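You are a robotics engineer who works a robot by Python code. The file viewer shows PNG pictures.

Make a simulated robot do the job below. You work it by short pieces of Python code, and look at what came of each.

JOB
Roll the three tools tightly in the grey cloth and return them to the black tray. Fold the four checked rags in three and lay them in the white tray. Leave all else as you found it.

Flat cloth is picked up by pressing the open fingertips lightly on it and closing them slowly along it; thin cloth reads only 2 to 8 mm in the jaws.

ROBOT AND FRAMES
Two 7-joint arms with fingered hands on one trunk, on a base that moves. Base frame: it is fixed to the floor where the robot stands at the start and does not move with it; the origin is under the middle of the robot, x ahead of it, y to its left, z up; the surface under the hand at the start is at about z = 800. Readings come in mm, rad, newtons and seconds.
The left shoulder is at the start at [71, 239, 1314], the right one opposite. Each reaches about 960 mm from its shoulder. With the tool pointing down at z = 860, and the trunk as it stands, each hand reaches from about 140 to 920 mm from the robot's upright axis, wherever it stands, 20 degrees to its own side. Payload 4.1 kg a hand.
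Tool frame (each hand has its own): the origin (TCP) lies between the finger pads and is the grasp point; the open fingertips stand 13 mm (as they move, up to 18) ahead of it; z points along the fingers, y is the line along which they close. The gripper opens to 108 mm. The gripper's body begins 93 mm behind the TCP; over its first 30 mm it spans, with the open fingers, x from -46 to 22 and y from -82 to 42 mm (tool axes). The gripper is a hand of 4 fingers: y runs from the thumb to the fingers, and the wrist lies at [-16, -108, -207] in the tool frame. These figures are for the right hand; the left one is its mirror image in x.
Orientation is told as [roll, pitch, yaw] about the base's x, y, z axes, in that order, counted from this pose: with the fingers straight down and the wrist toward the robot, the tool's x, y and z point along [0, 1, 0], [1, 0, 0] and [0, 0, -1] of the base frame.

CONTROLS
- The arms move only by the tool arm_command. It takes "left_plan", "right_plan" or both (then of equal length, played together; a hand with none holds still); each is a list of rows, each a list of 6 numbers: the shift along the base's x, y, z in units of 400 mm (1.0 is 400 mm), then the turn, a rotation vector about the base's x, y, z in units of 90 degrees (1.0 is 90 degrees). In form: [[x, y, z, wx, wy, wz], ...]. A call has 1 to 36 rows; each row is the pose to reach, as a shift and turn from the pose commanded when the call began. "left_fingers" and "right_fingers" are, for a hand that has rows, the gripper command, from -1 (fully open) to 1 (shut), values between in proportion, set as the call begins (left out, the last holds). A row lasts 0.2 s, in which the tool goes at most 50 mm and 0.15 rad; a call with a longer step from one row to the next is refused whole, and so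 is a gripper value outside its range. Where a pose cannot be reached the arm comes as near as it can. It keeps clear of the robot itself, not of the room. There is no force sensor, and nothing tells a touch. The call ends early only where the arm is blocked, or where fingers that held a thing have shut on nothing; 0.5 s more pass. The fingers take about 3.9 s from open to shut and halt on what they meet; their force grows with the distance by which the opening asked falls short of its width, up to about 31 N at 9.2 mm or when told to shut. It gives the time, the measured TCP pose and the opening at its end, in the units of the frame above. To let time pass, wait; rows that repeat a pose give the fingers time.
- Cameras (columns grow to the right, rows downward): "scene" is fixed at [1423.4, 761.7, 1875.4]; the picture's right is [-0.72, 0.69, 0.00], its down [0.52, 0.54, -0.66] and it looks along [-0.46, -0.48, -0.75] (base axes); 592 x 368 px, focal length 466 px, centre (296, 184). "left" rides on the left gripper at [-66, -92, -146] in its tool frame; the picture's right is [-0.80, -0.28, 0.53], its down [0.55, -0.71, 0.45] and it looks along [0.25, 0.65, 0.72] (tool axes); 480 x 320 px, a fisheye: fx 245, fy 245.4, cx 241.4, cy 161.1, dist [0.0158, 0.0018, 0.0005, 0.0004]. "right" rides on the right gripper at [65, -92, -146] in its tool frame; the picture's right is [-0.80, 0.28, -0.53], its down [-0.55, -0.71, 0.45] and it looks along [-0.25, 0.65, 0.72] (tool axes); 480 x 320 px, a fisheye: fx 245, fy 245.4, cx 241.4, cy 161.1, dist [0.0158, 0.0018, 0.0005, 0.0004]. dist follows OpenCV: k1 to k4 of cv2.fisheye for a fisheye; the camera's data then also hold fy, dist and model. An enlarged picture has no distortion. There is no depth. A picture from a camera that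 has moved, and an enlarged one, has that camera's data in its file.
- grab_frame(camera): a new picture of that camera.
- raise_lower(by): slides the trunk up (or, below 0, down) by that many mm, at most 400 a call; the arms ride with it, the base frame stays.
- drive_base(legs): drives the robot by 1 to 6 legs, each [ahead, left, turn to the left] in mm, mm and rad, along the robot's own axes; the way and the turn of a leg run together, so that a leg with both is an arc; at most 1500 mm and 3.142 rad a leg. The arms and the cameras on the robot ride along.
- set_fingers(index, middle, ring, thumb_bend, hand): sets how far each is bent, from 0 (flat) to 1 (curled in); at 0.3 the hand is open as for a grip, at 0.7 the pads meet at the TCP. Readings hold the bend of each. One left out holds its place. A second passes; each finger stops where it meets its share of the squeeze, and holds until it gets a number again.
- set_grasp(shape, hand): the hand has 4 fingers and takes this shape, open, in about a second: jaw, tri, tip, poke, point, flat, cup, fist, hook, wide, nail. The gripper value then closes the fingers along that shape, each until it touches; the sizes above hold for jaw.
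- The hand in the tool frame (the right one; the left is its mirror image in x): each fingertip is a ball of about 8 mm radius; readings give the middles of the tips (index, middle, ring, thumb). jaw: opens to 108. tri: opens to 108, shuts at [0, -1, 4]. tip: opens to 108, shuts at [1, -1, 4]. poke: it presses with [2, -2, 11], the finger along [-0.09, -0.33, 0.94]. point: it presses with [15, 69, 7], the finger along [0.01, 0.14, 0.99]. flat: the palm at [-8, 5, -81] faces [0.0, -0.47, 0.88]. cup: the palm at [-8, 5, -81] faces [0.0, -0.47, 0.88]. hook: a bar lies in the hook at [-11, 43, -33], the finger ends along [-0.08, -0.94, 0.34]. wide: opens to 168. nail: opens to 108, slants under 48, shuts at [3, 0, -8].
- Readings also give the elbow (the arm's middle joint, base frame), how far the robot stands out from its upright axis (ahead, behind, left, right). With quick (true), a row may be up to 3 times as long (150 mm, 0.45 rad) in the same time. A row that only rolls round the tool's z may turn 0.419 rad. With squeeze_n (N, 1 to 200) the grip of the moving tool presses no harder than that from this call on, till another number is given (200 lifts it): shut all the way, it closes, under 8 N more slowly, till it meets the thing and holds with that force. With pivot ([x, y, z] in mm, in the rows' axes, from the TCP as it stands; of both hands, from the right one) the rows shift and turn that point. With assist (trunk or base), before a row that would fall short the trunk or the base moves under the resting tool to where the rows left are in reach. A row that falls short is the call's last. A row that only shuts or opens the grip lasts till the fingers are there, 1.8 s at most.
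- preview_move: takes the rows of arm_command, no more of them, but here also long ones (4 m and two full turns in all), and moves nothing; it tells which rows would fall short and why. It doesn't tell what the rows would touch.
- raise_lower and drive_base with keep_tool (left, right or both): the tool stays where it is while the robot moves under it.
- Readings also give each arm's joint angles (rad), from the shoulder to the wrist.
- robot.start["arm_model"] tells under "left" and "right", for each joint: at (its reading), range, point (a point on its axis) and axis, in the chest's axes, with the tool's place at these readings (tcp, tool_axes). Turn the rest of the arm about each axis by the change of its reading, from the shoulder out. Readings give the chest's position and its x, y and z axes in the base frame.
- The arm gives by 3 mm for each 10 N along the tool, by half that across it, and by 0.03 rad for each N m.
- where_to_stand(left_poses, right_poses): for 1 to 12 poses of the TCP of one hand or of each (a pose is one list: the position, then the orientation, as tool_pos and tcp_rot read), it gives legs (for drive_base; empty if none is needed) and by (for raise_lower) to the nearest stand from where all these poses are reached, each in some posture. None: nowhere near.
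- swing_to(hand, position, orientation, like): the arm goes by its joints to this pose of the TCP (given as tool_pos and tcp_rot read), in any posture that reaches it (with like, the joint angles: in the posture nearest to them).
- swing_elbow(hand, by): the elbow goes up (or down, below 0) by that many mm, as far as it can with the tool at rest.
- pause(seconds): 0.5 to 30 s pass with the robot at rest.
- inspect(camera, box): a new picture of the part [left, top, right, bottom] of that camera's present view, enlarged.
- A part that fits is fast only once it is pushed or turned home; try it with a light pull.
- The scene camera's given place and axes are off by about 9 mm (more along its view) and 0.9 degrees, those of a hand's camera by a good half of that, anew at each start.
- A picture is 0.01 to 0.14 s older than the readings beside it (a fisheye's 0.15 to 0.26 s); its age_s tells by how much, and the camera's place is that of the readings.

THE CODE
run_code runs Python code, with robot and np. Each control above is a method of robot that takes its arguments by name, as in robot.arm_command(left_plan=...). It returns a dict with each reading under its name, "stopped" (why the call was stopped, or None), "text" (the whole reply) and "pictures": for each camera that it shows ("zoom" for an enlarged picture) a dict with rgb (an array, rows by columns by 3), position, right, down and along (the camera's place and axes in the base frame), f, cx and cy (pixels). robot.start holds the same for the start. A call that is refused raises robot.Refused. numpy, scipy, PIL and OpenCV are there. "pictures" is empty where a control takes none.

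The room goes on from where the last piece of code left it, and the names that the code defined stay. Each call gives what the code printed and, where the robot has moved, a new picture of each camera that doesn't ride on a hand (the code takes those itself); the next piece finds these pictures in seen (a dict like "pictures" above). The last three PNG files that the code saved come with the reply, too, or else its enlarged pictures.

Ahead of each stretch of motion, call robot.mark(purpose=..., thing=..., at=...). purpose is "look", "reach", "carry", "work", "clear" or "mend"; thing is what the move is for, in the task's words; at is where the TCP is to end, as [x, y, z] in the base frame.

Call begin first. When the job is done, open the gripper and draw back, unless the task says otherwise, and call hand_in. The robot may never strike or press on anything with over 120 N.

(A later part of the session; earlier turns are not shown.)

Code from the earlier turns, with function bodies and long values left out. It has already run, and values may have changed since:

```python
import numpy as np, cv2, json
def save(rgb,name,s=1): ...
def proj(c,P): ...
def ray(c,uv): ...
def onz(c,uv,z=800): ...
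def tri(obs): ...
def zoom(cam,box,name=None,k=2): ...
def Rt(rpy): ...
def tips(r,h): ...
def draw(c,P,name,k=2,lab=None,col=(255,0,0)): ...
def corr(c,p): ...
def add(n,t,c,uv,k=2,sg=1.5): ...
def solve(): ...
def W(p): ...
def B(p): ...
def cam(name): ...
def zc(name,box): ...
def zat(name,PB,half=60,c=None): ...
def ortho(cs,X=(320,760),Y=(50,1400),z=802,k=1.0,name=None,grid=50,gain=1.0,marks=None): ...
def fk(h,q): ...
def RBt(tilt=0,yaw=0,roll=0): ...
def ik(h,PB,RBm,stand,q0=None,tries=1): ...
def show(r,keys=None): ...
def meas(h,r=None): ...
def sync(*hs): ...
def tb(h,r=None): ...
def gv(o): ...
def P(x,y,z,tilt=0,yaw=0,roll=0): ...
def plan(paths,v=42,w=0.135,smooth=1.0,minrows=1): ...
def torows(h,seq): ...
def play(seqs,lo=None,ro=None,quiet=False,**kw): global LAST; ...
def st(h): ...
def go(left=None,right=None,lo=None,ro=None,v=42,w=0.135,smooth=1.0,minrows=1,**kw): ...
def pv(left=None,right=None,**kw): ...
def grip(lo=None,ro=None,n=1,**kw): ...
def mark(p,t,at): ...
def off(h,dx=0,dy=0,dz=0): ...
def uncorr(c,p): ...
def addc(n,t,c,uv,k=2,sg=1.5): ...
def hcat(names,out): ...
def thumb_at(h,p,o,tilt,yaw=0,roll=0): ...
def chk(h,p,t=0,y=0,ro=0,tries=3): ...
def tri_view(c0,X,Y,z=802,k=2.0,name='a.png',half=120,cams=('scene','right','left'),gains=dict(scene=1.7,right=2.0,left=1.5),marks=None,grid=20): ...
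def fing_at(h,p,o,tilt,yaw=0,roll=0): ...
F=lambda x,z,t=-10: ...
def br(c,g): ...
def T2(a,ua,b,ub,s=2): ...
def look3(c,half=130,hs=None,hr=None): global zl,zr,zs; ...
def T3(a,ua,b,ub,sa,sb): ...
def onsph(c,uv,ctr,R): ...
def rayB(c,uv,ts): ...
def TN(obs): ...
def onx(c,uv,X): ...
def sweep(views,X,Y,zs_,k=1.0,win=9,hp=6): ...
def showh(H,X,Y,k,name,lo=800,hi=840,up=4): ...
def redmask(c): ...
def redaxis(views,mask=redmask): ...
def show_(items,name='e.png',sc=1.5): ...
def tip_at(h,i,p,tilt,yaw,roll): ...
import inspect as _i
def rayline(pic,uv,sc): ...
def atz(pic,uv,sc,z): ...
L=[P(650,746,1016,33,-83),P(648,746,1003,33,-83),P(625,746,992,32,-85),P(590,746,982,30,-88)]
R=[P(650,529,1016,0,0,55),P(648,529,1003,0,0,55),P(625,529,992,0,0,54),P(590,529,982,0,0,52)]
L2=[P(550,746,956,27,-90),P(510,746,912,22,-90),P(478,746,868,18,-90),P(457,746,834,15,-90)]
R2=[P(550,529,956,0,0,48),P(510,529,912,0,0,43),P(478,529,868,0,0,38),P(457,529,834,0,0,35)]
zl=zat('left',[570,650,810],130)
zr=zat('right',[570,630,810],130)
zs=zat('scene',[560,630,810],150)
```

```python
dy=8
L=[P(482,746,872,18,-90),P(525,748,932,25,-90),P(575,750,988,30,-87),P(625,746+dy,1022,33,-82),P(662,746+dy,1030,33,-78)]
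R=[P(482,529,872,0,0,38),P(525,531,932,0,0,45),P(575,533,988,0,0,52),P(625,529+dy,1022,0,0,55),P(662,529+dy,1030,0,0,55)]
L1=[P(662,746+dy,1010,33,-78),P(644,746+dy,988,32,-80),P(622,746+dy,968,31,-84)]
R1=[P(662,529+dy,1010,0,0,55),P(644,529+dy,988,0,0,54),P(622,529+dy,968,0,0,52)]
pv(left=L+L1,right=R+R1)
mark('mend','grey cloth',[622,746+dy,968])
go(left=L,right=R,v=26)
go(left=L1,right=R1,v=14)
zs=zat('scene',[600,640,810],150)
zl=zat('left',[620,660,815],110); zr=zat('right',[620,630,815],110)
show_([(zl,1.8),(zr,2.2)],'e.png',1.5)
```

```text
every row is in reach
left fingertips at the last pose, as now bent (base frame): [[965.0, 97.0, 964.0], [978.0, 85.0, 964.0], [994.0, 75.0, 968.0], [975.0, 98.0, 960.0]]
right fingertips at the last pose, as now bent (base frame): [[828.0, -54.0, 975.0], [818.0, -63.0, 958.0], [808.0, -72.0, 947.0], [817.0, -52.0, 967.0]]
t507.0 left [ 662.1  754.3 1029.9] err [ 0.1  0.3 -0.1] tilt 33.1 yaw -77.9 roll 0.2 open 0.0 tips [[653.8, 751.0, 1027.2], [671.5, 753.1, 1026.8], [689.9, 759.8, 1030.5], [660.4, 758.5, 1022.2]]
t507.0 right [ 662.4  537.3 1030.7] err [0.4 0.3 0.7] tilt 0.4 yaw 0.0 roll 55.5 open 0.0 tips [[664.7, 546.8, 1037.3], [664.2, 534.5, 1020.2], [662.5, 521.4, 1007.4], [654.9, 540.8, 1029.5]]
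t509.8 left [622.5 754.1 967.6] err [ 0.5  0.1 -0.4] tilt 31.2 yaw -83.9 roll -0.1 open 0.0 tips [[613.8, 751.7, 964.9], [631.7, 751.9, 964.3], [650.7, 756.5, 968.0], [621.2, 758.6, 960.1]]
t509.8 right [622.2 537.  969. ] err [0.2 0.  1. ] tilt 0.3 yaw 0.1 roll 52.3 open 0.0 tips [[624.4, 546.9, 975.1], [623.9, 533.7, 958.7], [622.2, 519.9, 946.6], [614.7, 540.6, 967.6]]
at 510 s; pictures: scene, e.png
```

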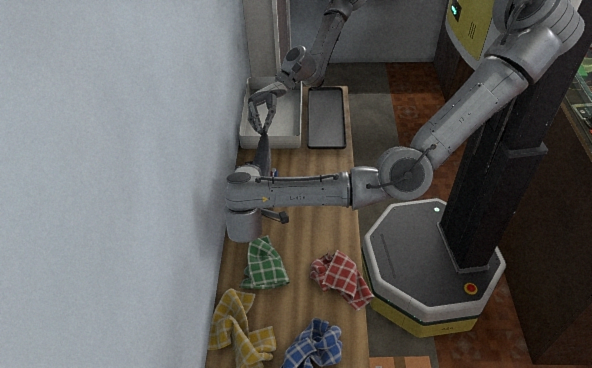

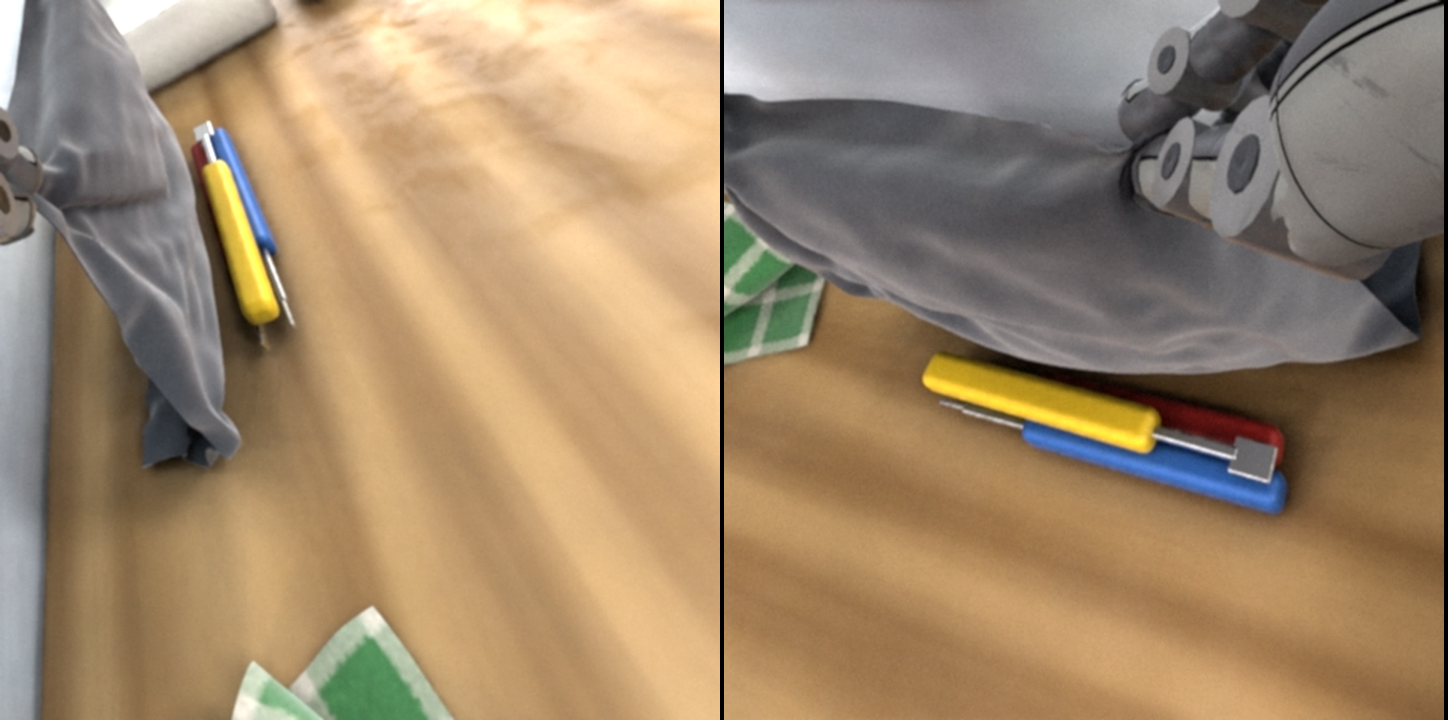

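```python
print(atz(zl,(143,467),1.5,802).round(),atz(zl,(238,445),1.5,808).round(),atz(zl,(147,385),1.5,802).round(),atz(zr,(1418-724,338),1.5,803).round(),atz(zr,(1420-724,245),1.5,803).round())
yl,yr=746+dy,529+dy
L2=[P(600,yl,958,30,-87),P(578,yl,942,28,-90),P(560,yl,908,24,-90),P(530,yl,870,19,-90),P(492,yl,834,15,-90)]
R2=[P(600,yr,958,0,0,51),P(578,yr,942,0,0,49),P(560,yr,908,0,0,44),P(530,yr,870,0,0,39),P(492,yr,834,0,0,35)]
mark('work','grey cloth',[492,yl,834])
go(left=L2,right=R2,v=18)
tri_view([560,630],(420,700),(490,790),z=803,k=2.6,half=160,cams=('scene',))
zl=zat('left',[580,660,810],130); zr=zat('right',[570,630,810],130)
show_([(zl,1.8),(zr,2.2)],'e.png',1.5)
```

```text
[670. 729. 802.] [625. 736. 808.] [664. 693. 802.] [652. 509. 803.] [689. 513. 803.]
t513.4 left [491.3 753.8 833.5] err [-0.7 -0.2 -0.5] tilt 15.1 yaw -89.7 roll 0.0 open 0.0 tips [[482.3, 753.0, 830.3], [500.2, 751.7, 829.5], [519.6, 753.3, 833.8], [490.5, 760.4, 827.6]]
t513.4 right [491.6 537.7 835.2] err [-0.4  0.7  1.2] tilt 0.1 yaw 0.0 roll 35.5 open 0.0 tips [[493.9, 548.9, 838.1], [493.3, 531.5, 826.3], [491.5, 514.8, 818.7], [484.1, 540.7, 832.9]]
at 513 s; pictures: scene, a.png, e.png
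```

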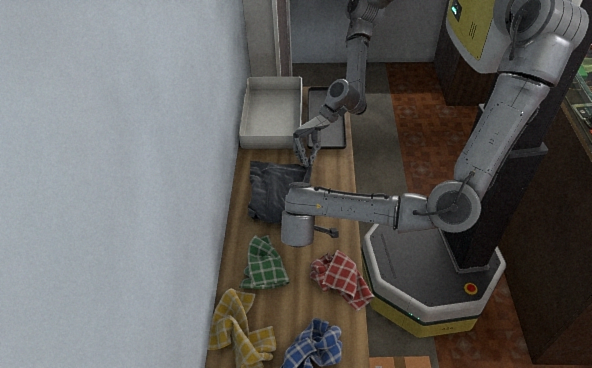

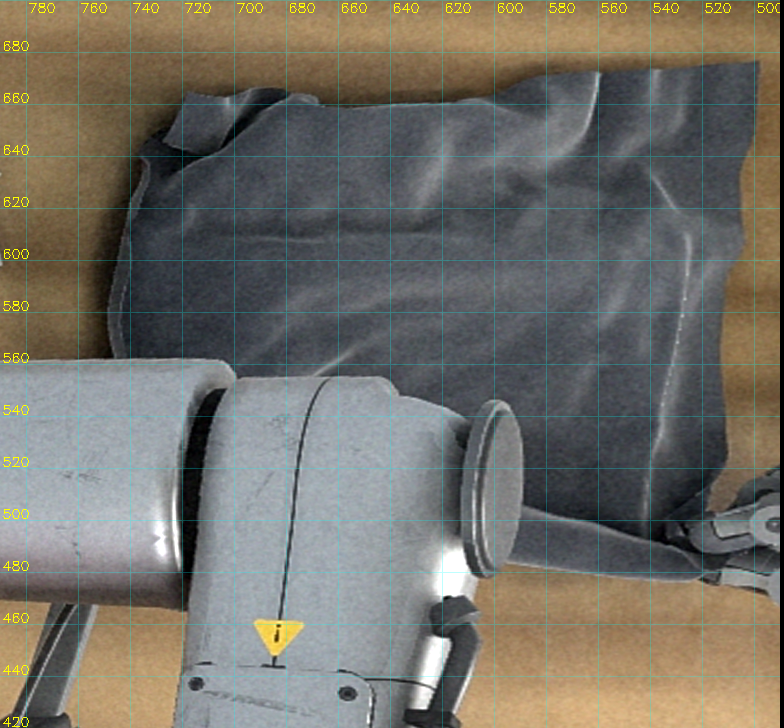

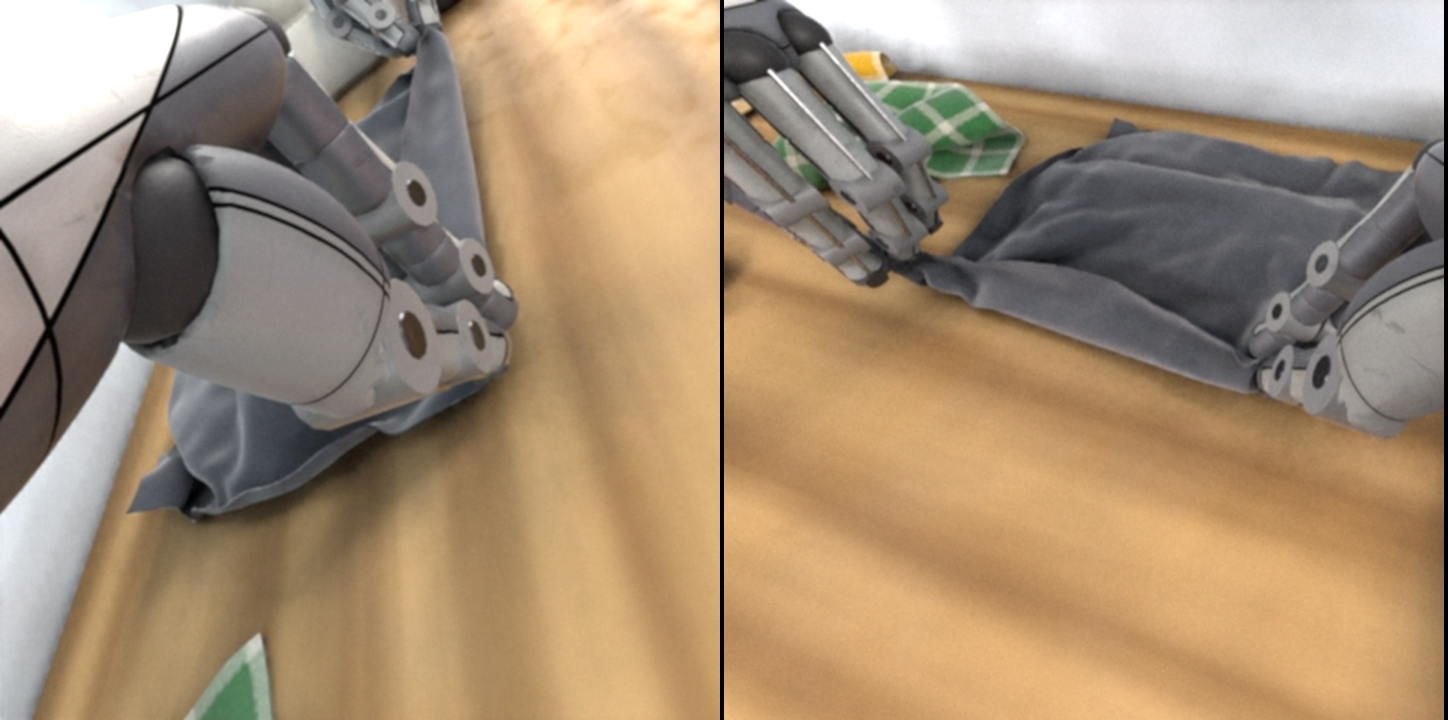

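```python
mark('work','grey cloth',[478,yl,830])
go(left=[P(478,yl,830,13,-90)],right=[P(478,yr,832,0,0,33)],v=8)
mark('clear','grey cloth',[470,800,920])
grip(lo=26,ro=26)
L=[P(474,yl+14,850,15,-90),P(500,800,910,25,-90),P(560,830,960,30,-90)]
R=[P(474,yr-8,852,0,0,30),P(520,570,905,0,0,14),P(597,628,900,1.3,0,0)]
pv(left=L,right=R)
go(left=L[:1],right=R[:1],v=25)
mark('reach','tools in grey cloth',[597,628,900])
go(left=L[1:],right=R[1:],ro=56,v=36)
tri_view([570,630],(430,700),(480,790),z=803,k=2.0,half=160,cams=('scene',))
zl=zat('left',[590,640,810],130); zr=zat('right',[590,630,810],130)
show_([(zl,1.8),(zr,2.2)],'e.png',1.5)
```

```text
t514.7 left [478.1 754.6 829.9] err [ 0.1  0.6 -0.1] tilt 13.1 yaw -89.6 roll -0.1 open 0.0 tips [[469.1, 753.8, 826.7], [487.0, 752.6, 825.8], [506.4, 754.1, 830.1], [477.2, 761.3, 824.2]]
t514.7 right [477.5 537.2 832.9] err [-0.5  0.2  0.9] tilt 0.1 yaw 0.0 roll 33.2 open 0.0 tips [[479.8, 548.5, 835.4], [479.2, 530.7, 824.2], [477.4, 513.6, 817.4], [470.0, 540.1, 830.5]]
t515.9 left [478.  754.3 830. ] err [0.  0.3 0. ] tilt 13.2 yaw -89.6 roll -0.1 open 25.2 tips [[469.3, 733.0, 830.4], [488.5, 732.8, 831.5], [506.1, 733.6, 834.8], [479.7, 774.0, 822.8]]
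t515.9 right [477.3 537.5 833.1] err [-0.7  0.5  1.1] tilt 0.1 yaw 0.0 roll 33.2 open 25.2 tips [[498.4, 546.9, 834.2], [498.2, 531.3, 823.0], [497.9, 514.5, 817.5], [456.7, 538.5, 829.7]]
every row is in reach
left fingertips at the last pose, as now bent (base frame): [[962.0, 183.0, 967.0], [976.0, 169.0, 967.0], [990.0, 158.0, 970.0], [996.0, 202.0, 947.0]]
right fingertips at the last pose, as now bent (base frame): [[888.0, 14.0, 897.0], [874.0, 0.0, 896.0], [861.0, -13.0, 901.0], [851.0, 36.0, 897.0]]
t517.4 left [473.8 768.2 849.5] err [-0.2  0.2 -0.5] tilt 15.0 yaw -89.6 roll -0.2 open 25.2 tips [[465.1, 746.9, 850.6], [484.2, 746.7, 851.6], [501.8, 747.6, 855.0], [475.4, 787.7, 841.7]]
t517.4 right [473.3 529.3 852.8] err [-0.7  0.3  0.8] tilt -0.0 yaw 0.0 roll 30.5 open 25.2 tips [[495.2, 539.2, 852.6], [494.2, 522.6, 842.9], [493.9, 505.6, 838.2], [452.7, 530.1, 849.4]]
t519.7 left [560.9 830.7 959.3] err [ 0.9  0.7 -0.7] tilt 30.1 yaw -89.4 roll -0.3 open 25.2 tips [[552.3, 810.4, 965.9], [571.4, 810.5, 967.0], [589.0, 812.3, 970.0], [562.5, 847.5, 946.7]]
t519.7 right [597.5 628.6 899.9] err [ 0.5  0.6 -0.1] tilt 1.2 yaw 0.2 roll 0.2 open 53.7 tips [[632.1, 636.5, 895.4], [634.0, 619.3, 895.7], [633.2, 600.6, 900.8], [562.2, 624.9, 895.9]]
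at 520 s; pictures: scene, a.png, e.png
```

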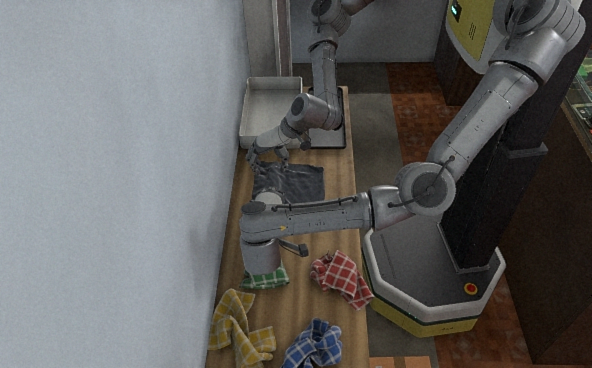

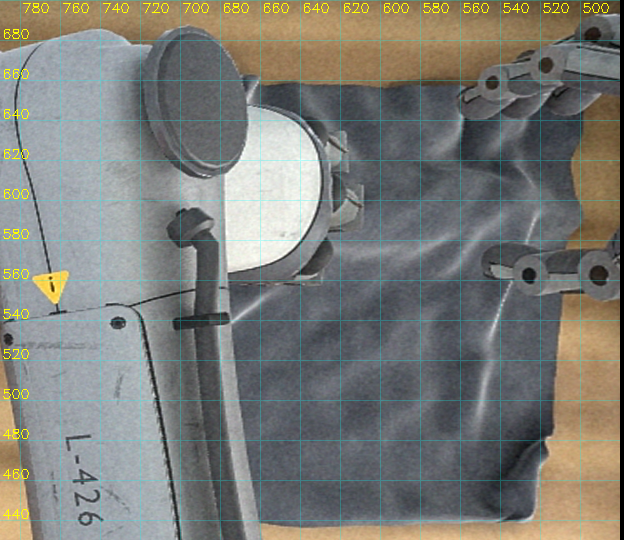

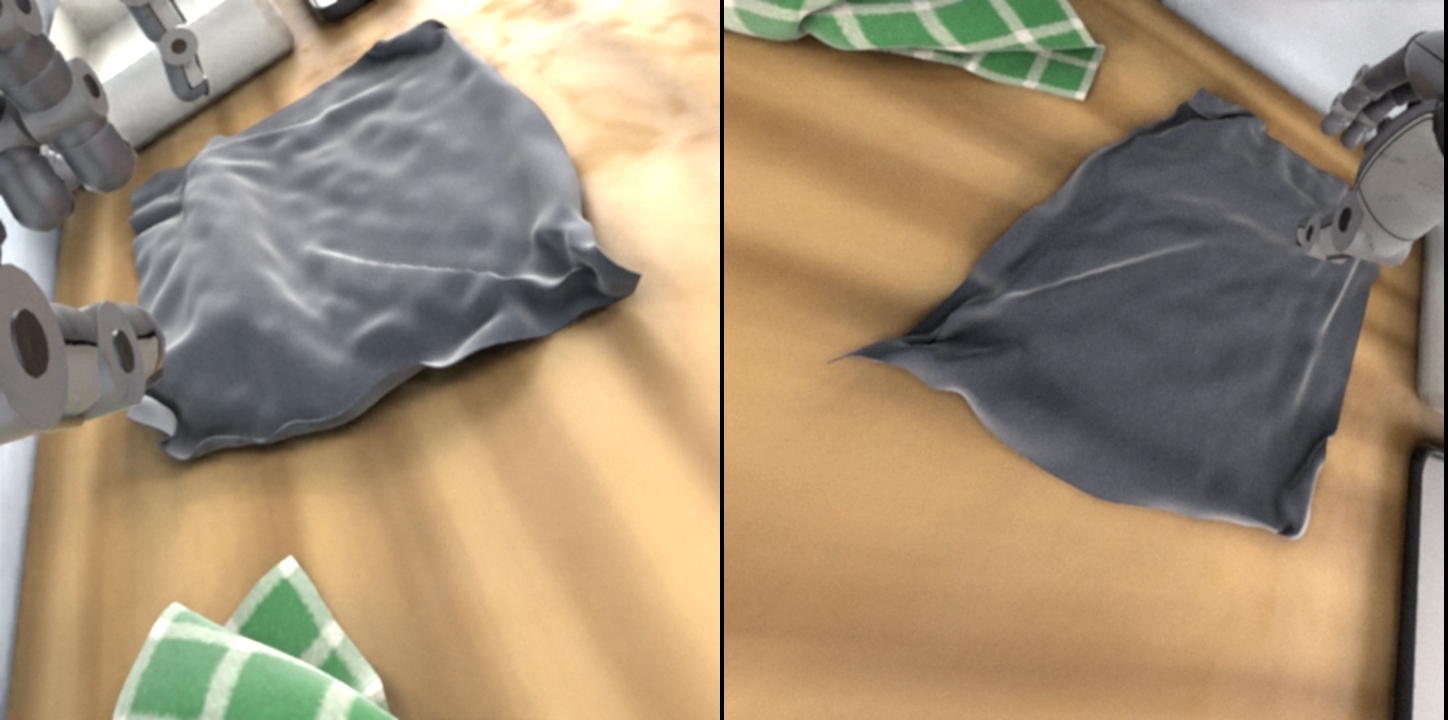

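```python
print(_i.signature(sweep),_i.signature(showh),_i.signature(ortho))
zl=zat('left',[597,625,820],75); zr=zat('right',[597,625,820],75)
zs=zat('scene',[597,600,820],110)
show_([(zl,1.8),(zr,2.6)],'e.png',1.5)
show_([(zs,2.0)],'a.png',2)
```

```text
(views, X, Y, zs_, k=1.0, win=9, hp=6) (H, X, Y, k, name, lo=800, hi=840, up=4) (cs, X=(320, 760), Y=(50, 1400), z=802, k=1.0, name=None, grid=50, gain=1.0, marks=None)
at 520 s; pictures: e.png, a.png
```

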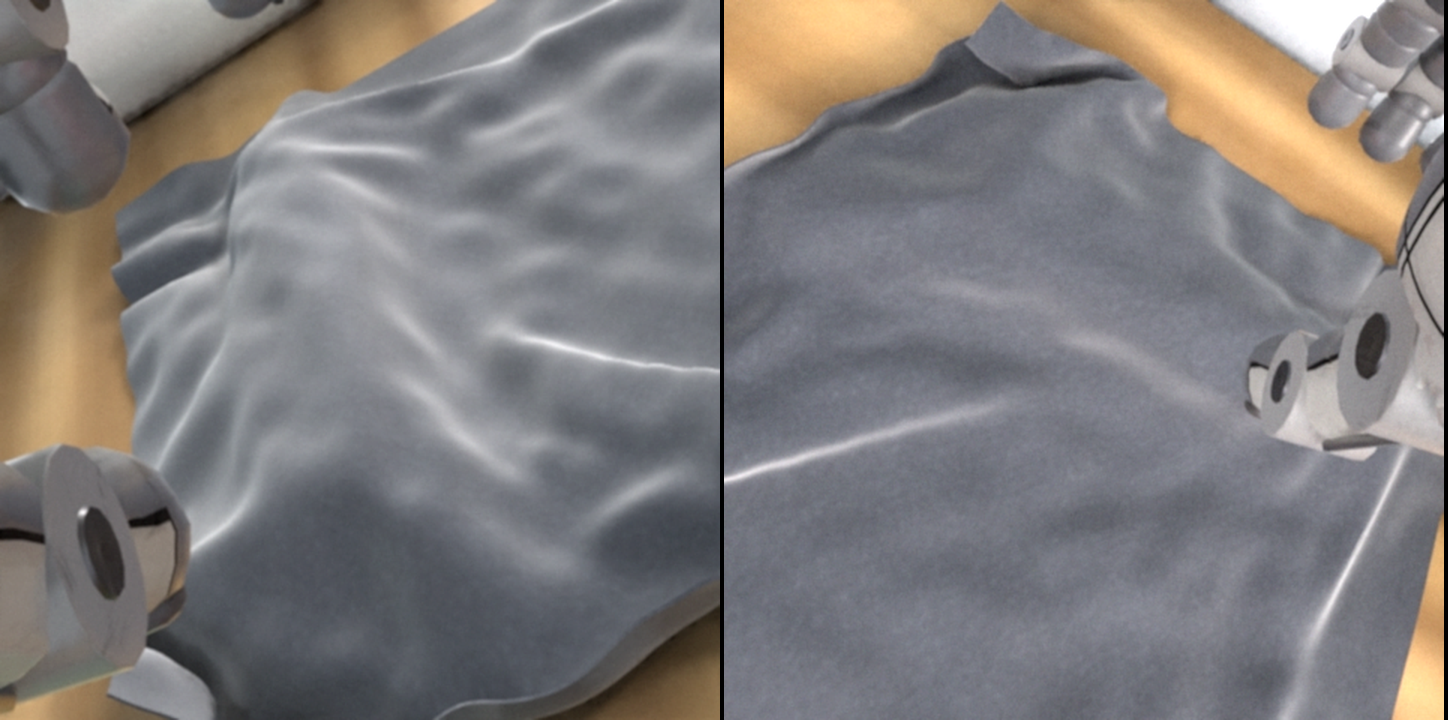

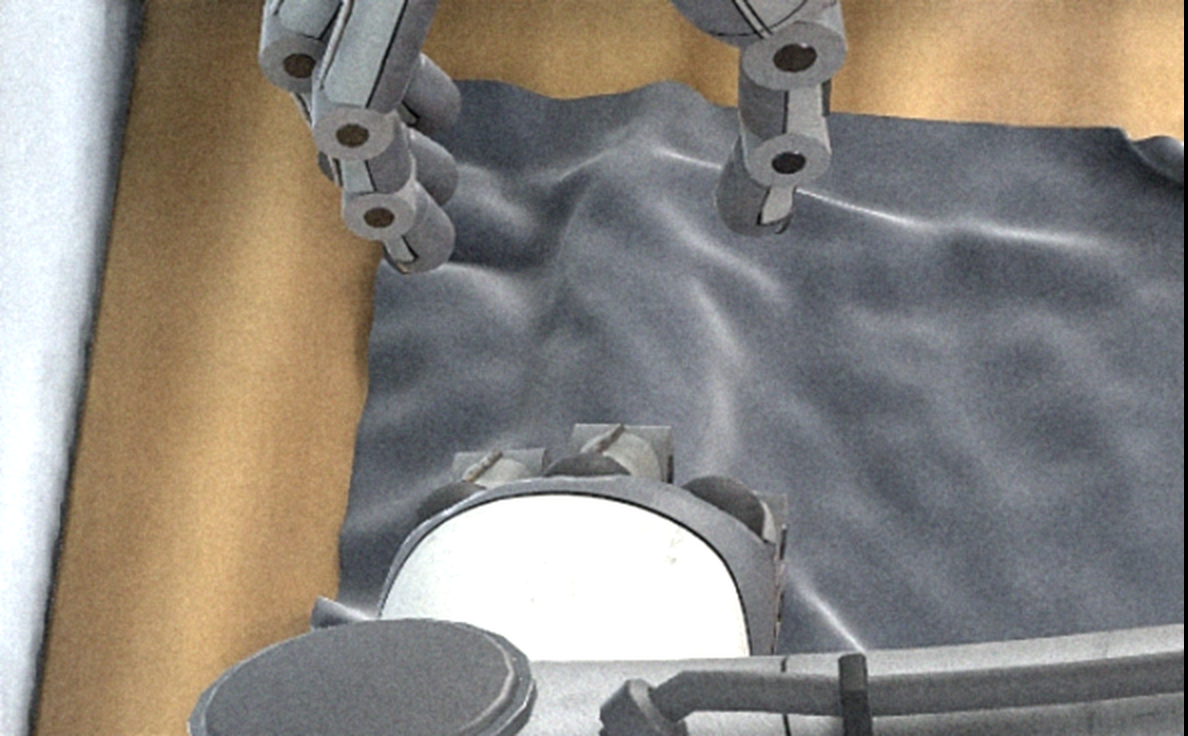

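```python
Xr,Yr=(540,660),(530,720)
try:
    H=sweep([zl,zr],Xr,Yr,np.arange(800,842,1.0))
    if isinstance(H,tuple): print(len(H)); H0=H[0]
    else: H0=H
    showh(H0,Xr,Yr,1.0,'a.png')
except Exception as e:
    import traceback; traceback.print_exc()
```

```text
2
at 520 s; pictures: a.png
```

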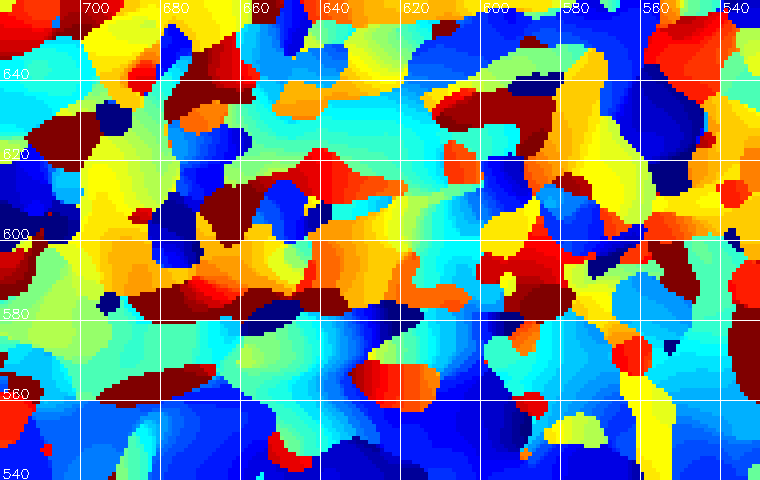

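```python
mark('reach','tools in grey cloth',[597.5,627,817])
go(right=[P(597.3,627,850,1.3,0,0),P(597.3,627,817,1.3,0,0)],v=16)
zl0=zat('left',[597,625,820],90)
grip(ro=0,n=10,squeeze_n=3.5)
zl=zat('left',[597,625,820],90); zr=zat('right',[597,625,820],100)
show_([(zl0,1.8),(zl,1.8),(zr,2.6)],'e.png',1.2)
```

```text
t522.2 right [596.7 627.9 818.1] err [-0.6  0.9  1.1] tilt 1.2 yaw 0.2 roll 0.2 open 53.7 tips [[631.2, 635.7, 813.6], [633.2, 618.6, 813.9], [632.3, 599.9, 819.0], [561.3, 624.2, 814.1]]
t526.0 right [596.8 627.8 818.4] err [-0.5  0.8  1.4] tilt 1.2 yaw 0.2 roll 0.1 open 16.8 tips [[609.2, 636.2, 814.5], [608.3, 619.6, 814.6], [606.6, 600.2, 817.6], [573.0, 625.8, 814.3]]
at 526 s; pictures: scene, e.png
```

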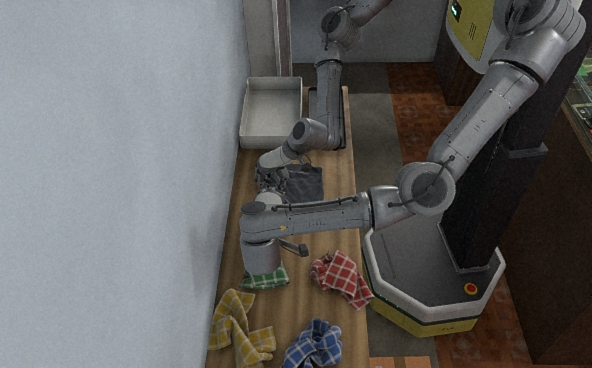

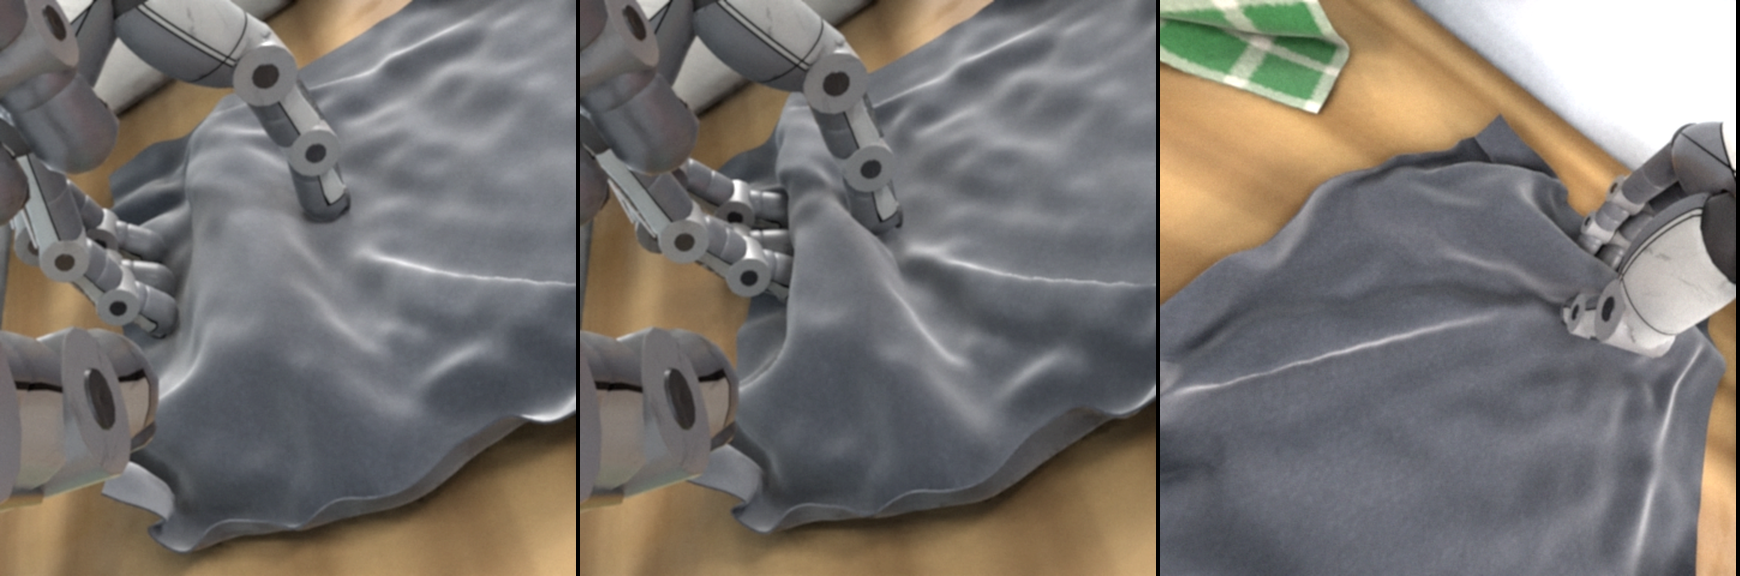

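```python
r=robot.pause(seconds=0.5)
print(tb('right',r), [ (k,v) for k,v in r.items() if 'open' in k or 'bend' in k])
zl=zat('left',[592,620,820],55); zr=zat('right',[590,640,820],70)
zs=zat('scene',[592,590,820],75)
show_([(zl,1.8),(zr,2.6)],'e.png',1.5)
show_([(zs,2.0)],'a.png',2)
```

```text
[[609.15 636.22 814.48]
 [608.31 619.62 814.62]
 [606.61 600.2  817.65]
 [572.99 625.8  814.3 ]] [('left_opening', 25.2), ('left_bend', [0.6, 0.6, 0.61, 0.61]), ('right_opening', 16.8), ('right_bend', [0.67, 0.66, 0.68, 0.59])]
at 527 s; pictures: scene, e.png, a.png
```

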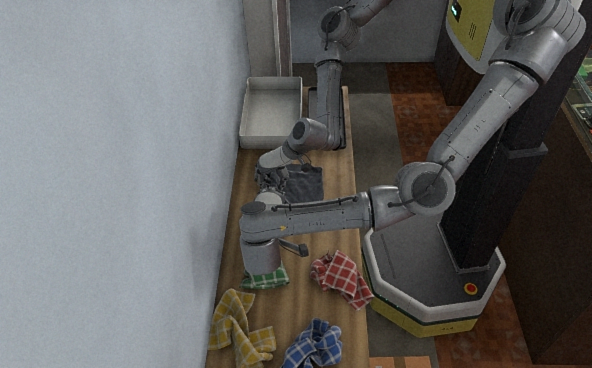

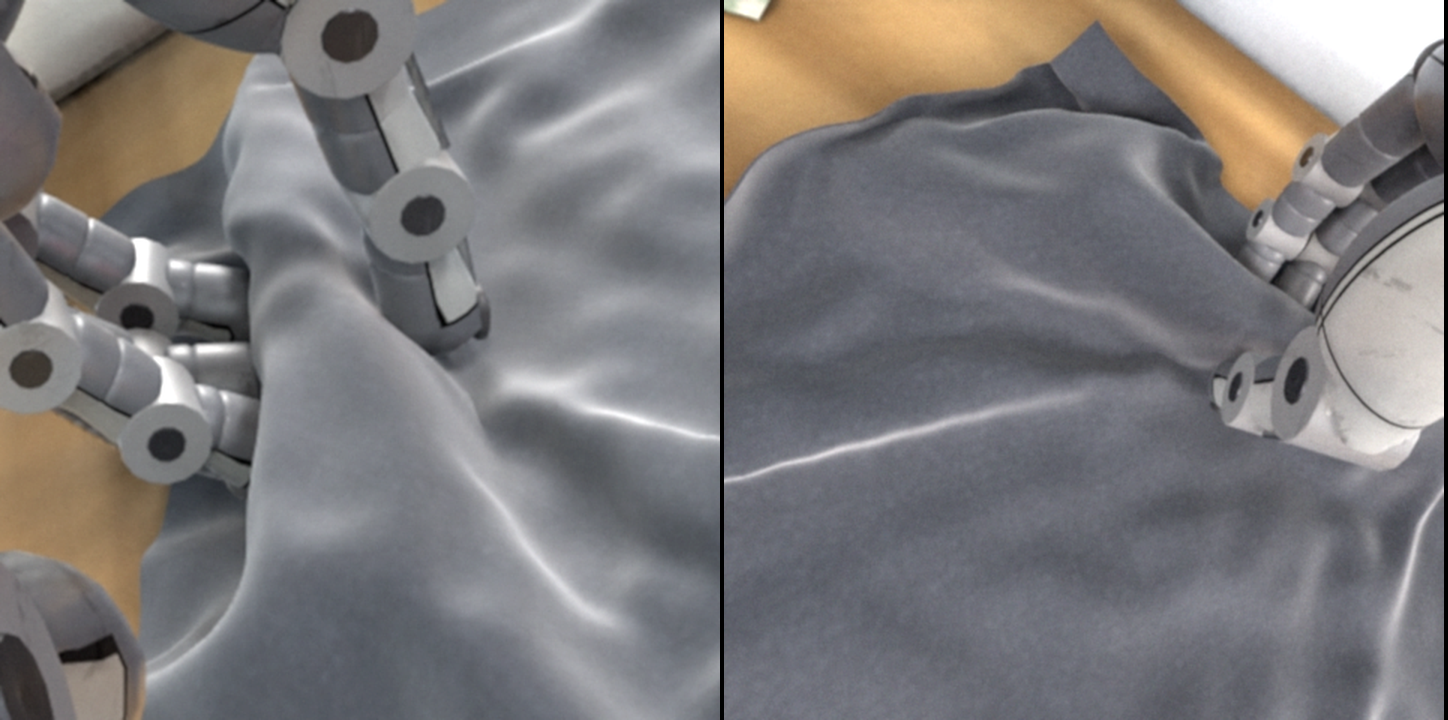

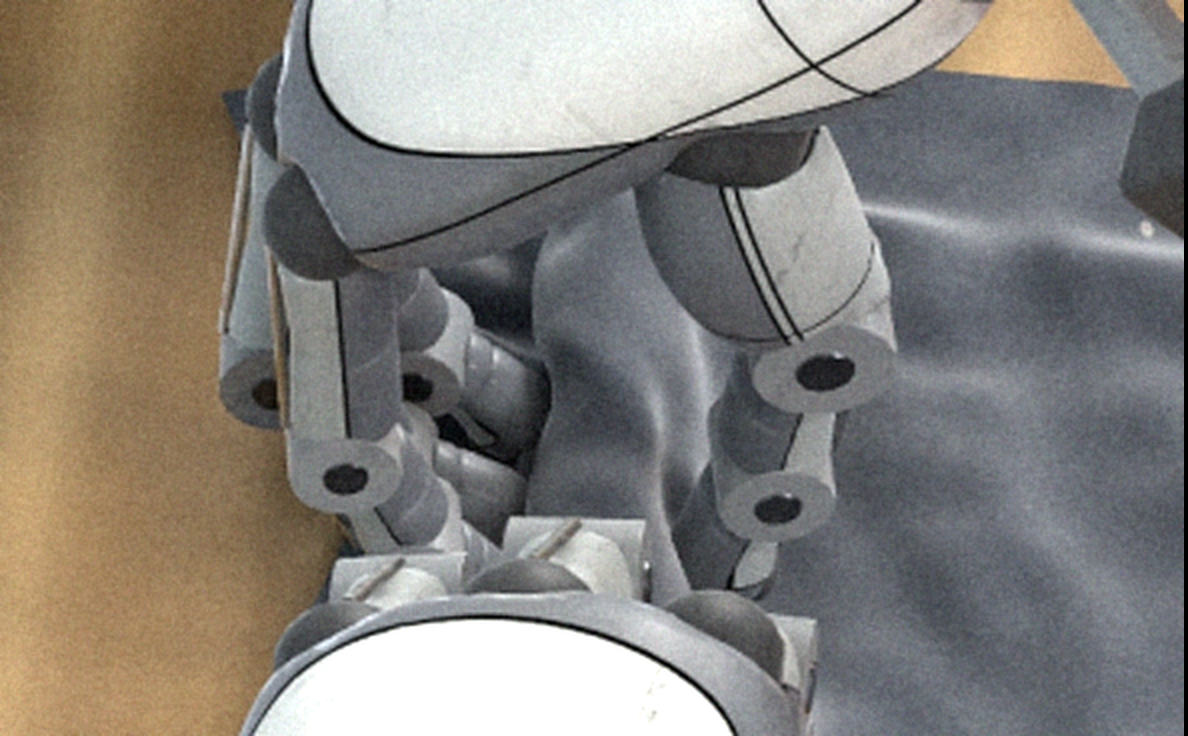

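```python
import cv2
from PIL import Image
def ov(c,g,polys,sc=1.5):
    im=np.clip(c['rgb'].astype(float)*1.0,0,255).astype(np.uint8)
    try:
        b=br(c,g); im=b['rgb'] if isinstance(b,dict) else b
    except Exception as e: print(e)
    im=cv2.resize(np.ascontiguousarray(im).astype(np.uint8),None,fx=sc,fy=sc,interpolation=cv2.INTER_CUBIC)
    for pts,col in polys:
        uv=[np.array(proj(c,W(p))).reshape(-1)[:2]*sc for p in pts]
        if len(uv)==1: cv2.circle(im,tuple(int(x) for x in uv[0]),4,col,1)
        for a,b in zip(uv[:-1],uv[1:]): cv2.line(im,tuple(int(x) for x in a),tuple(int(x) for x in b),col,1,cv2.LINE_AA)
    return im
def rect(x0,x1,y0,y1,z): return [(x0,y0,z),(x1,y0,z),(x1,y1,z),(x0,y1,z),(x0,y0,z)]
polys=[(rect(590,604,592,697,827),(255,255,0)),(rect(597.5,611,547,652,813.5),(255,0,0)),(rect(584,597.5,547,652,813.5),(0,120,255))]+[([p],(0,255,0)) for p in tb('right')]
a=ov(zl,1.8,polys); b=ov(zr,2.6,polys)
Image.fromarray(np.hstack([a,b])).save('e.png')
Image.fromarray(ov(zs,2.0,polys,2)).save('a.png')
```

```text
at 527 s; pictures: e.png, a.png
```

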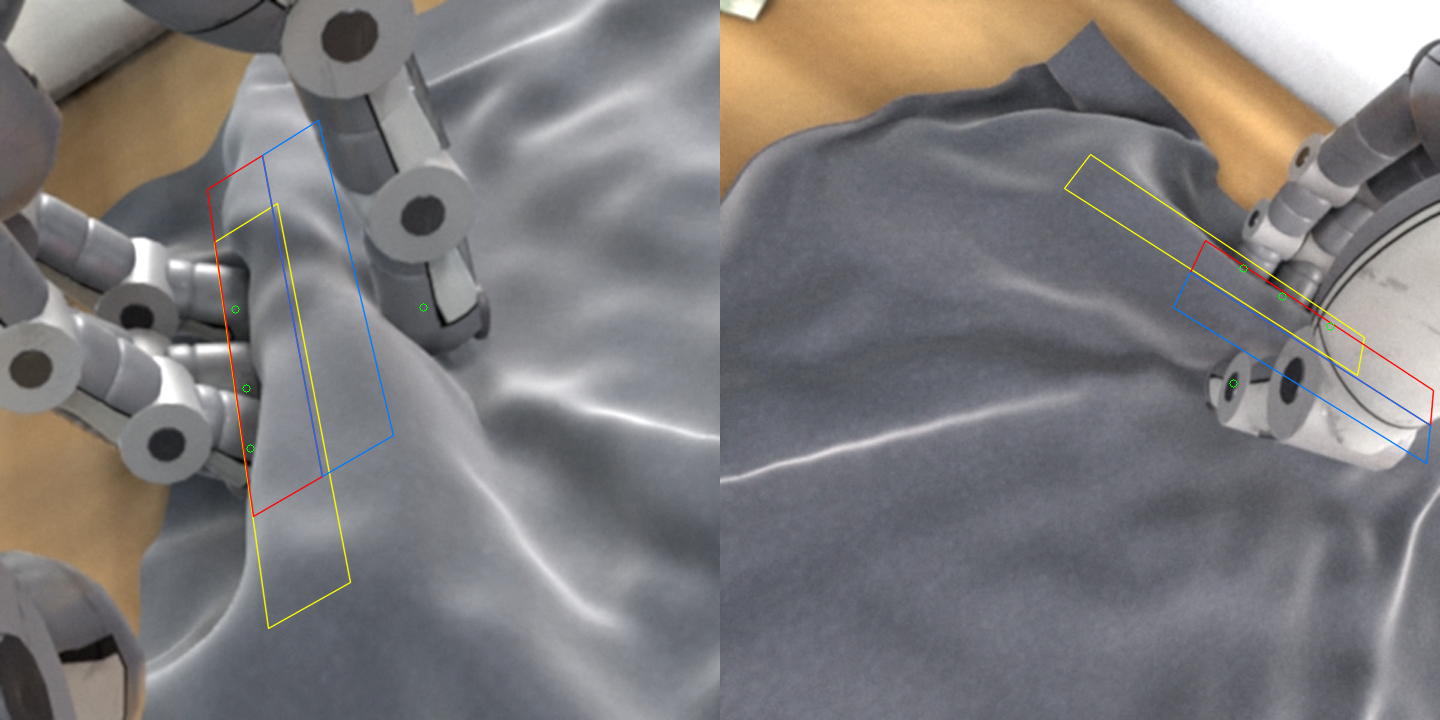

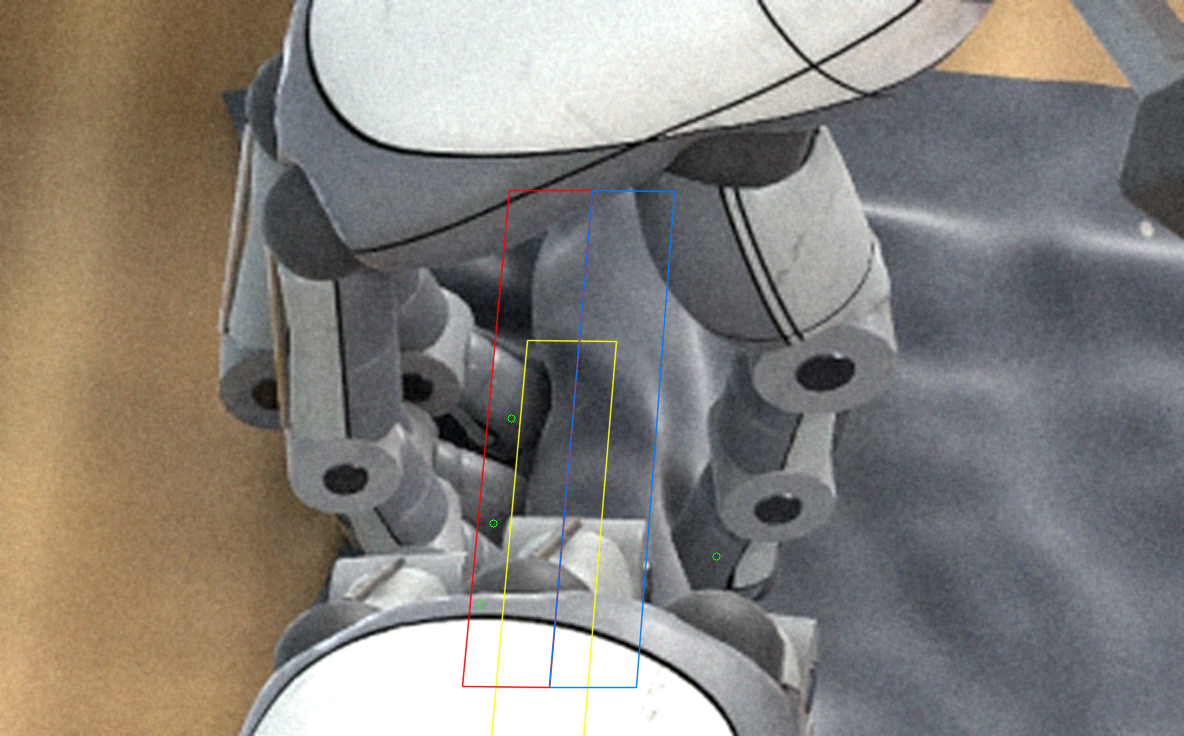

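```python
zl1=zat('left',[597,625,820],90)
polys=[(rect(590,604,547,697,827),(255,255,0)),(rect(584,611,547,652,813.5),(255,0,0))]
a=ov(zl0,1.8,polys,1.8); b=ov(zl1,1.8,polys,1.8)
Image.fromarray(np.hstack([a,b])).save('e.png')
a=ov(zl0,1.8,[],1.8); b=ov(zl1,1.8,[],1.8)
Image.fromarray(np.hstack([a,b])).save('a.png')
```

```text
at 527 s; pictures: e.png, a.png
```

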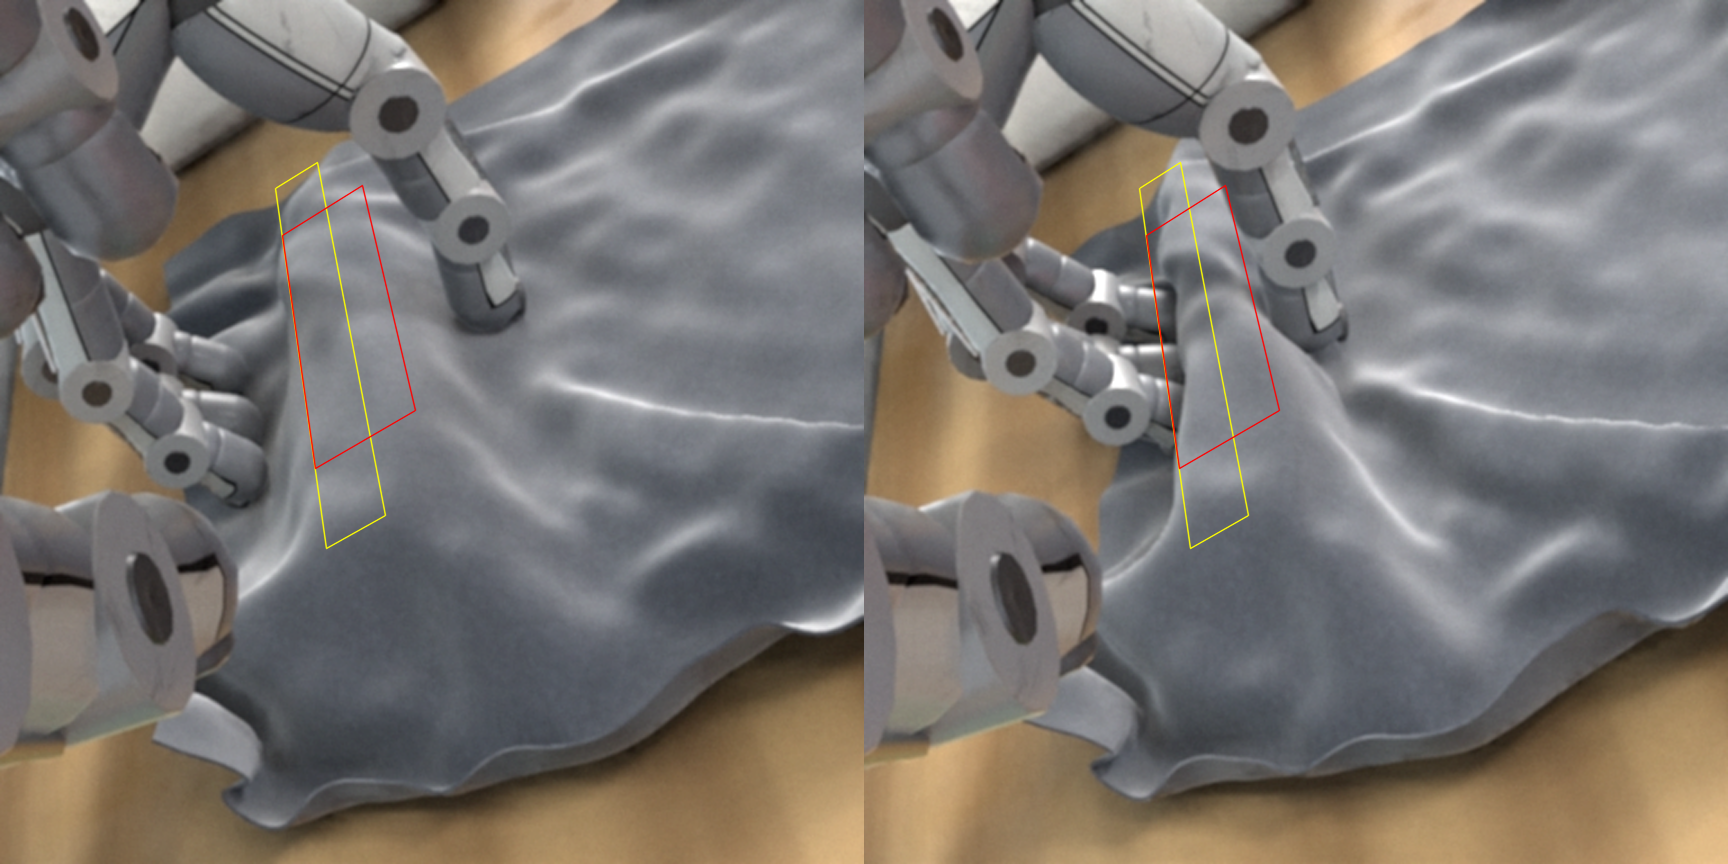

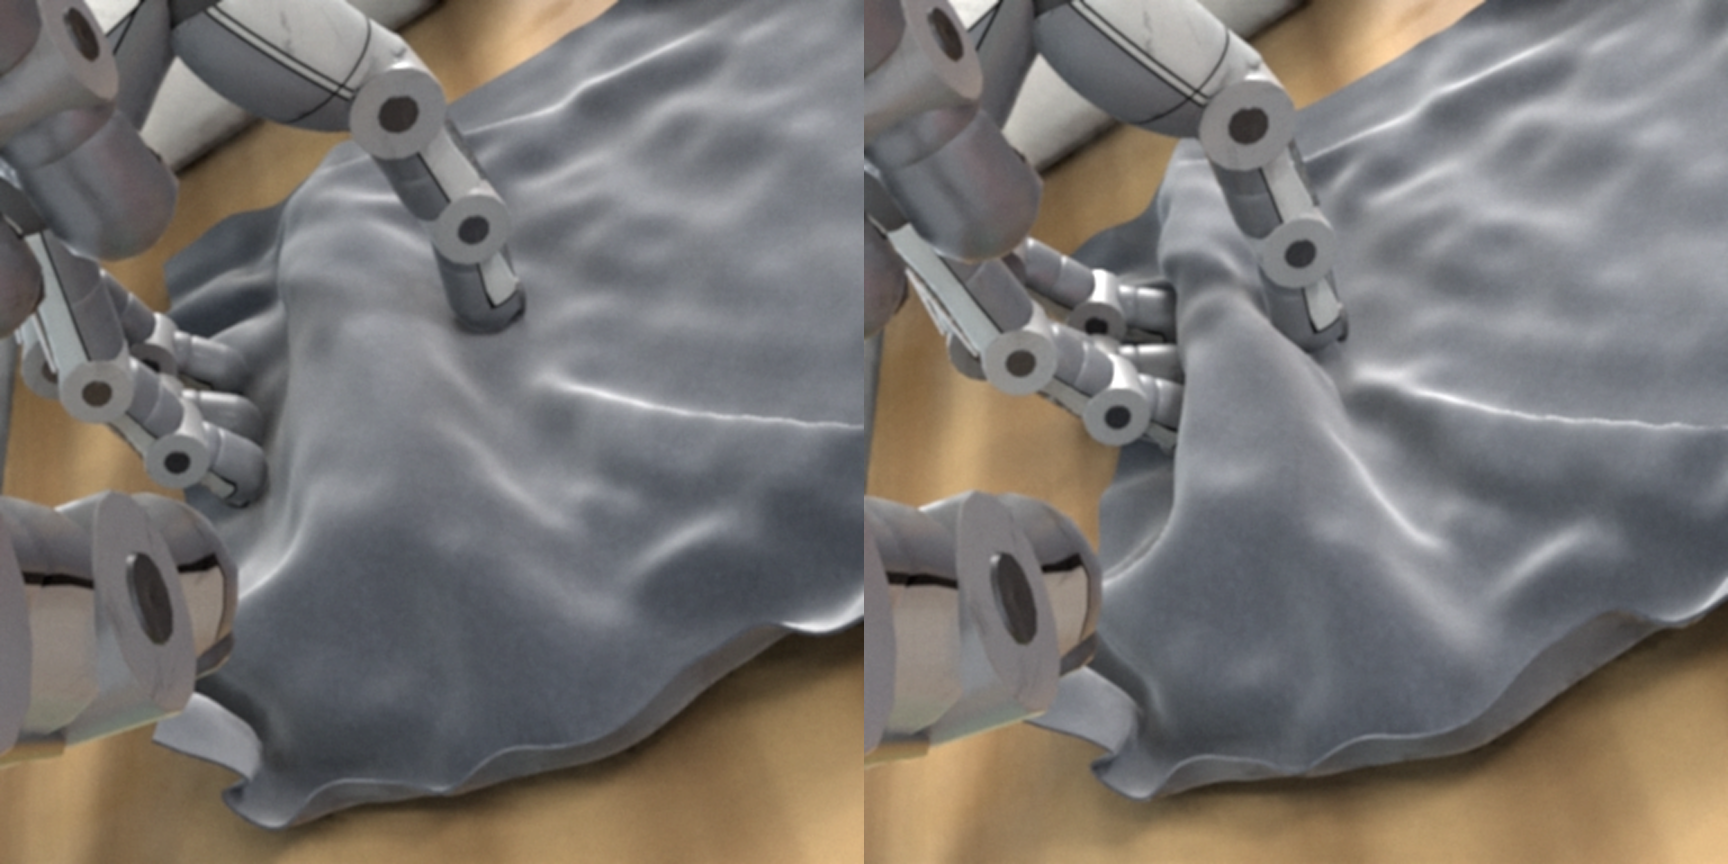

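```python
mark('mend','tools in grey cloth',[592,627,814.3])
go(right=[P(593,627,817,1.3,0,0)],ro=40,v=1.5,minrows=4)
zlA=zat('left',[597,625,820],70)
go(right=[P(592,627,814.0,1.3,0,0)],v=2)
zlB=zat('left',[597,625,820],70)
grip(ro=0,n=8,squeeze_n=3.5)
zlC=zat('left',[597,625,820],70)
show_([(zlA,1.8),(zlB,1.8),(zlC,1.8)],'e.png',1.3)
```

```text
t528.6 right [593.3 627.5 817.7] err [0.3 0.5 0.7] tilt 1.2 yaw 0.2 roll 0.2 open 39.9 tips [[621.7, 636.1, 814.6], [620.3, 618.9, 814.4], [621.4, 600.7, 818.5], [565.0, 625.5, 815.0]]
t529.5 right [592.3 627.3 815.2] err [0.3 0.3 1.2] tilt 1.2 yaw 0.1 roll 0.2 open 39.9 tips [[620.8, 635.8, 812.1], [619.3, 618.6, 811.9], [620.5, 600.4, 816.0], [564.1, 625.3, 812.5]]
t532.6 right [592.1 627.4 815.9] err [0.1 0.4 1.9] tilt 1.2 yaw 0.1 roll 0.2 open 17.1 tips [[605.6, 636.1, 812.2], [606.7, 617.2, 811.8], [604.5, 599.1, 815.8], [567.5, 625.0, 811.7]]
at 533 s; pictures: scene, e.png
```

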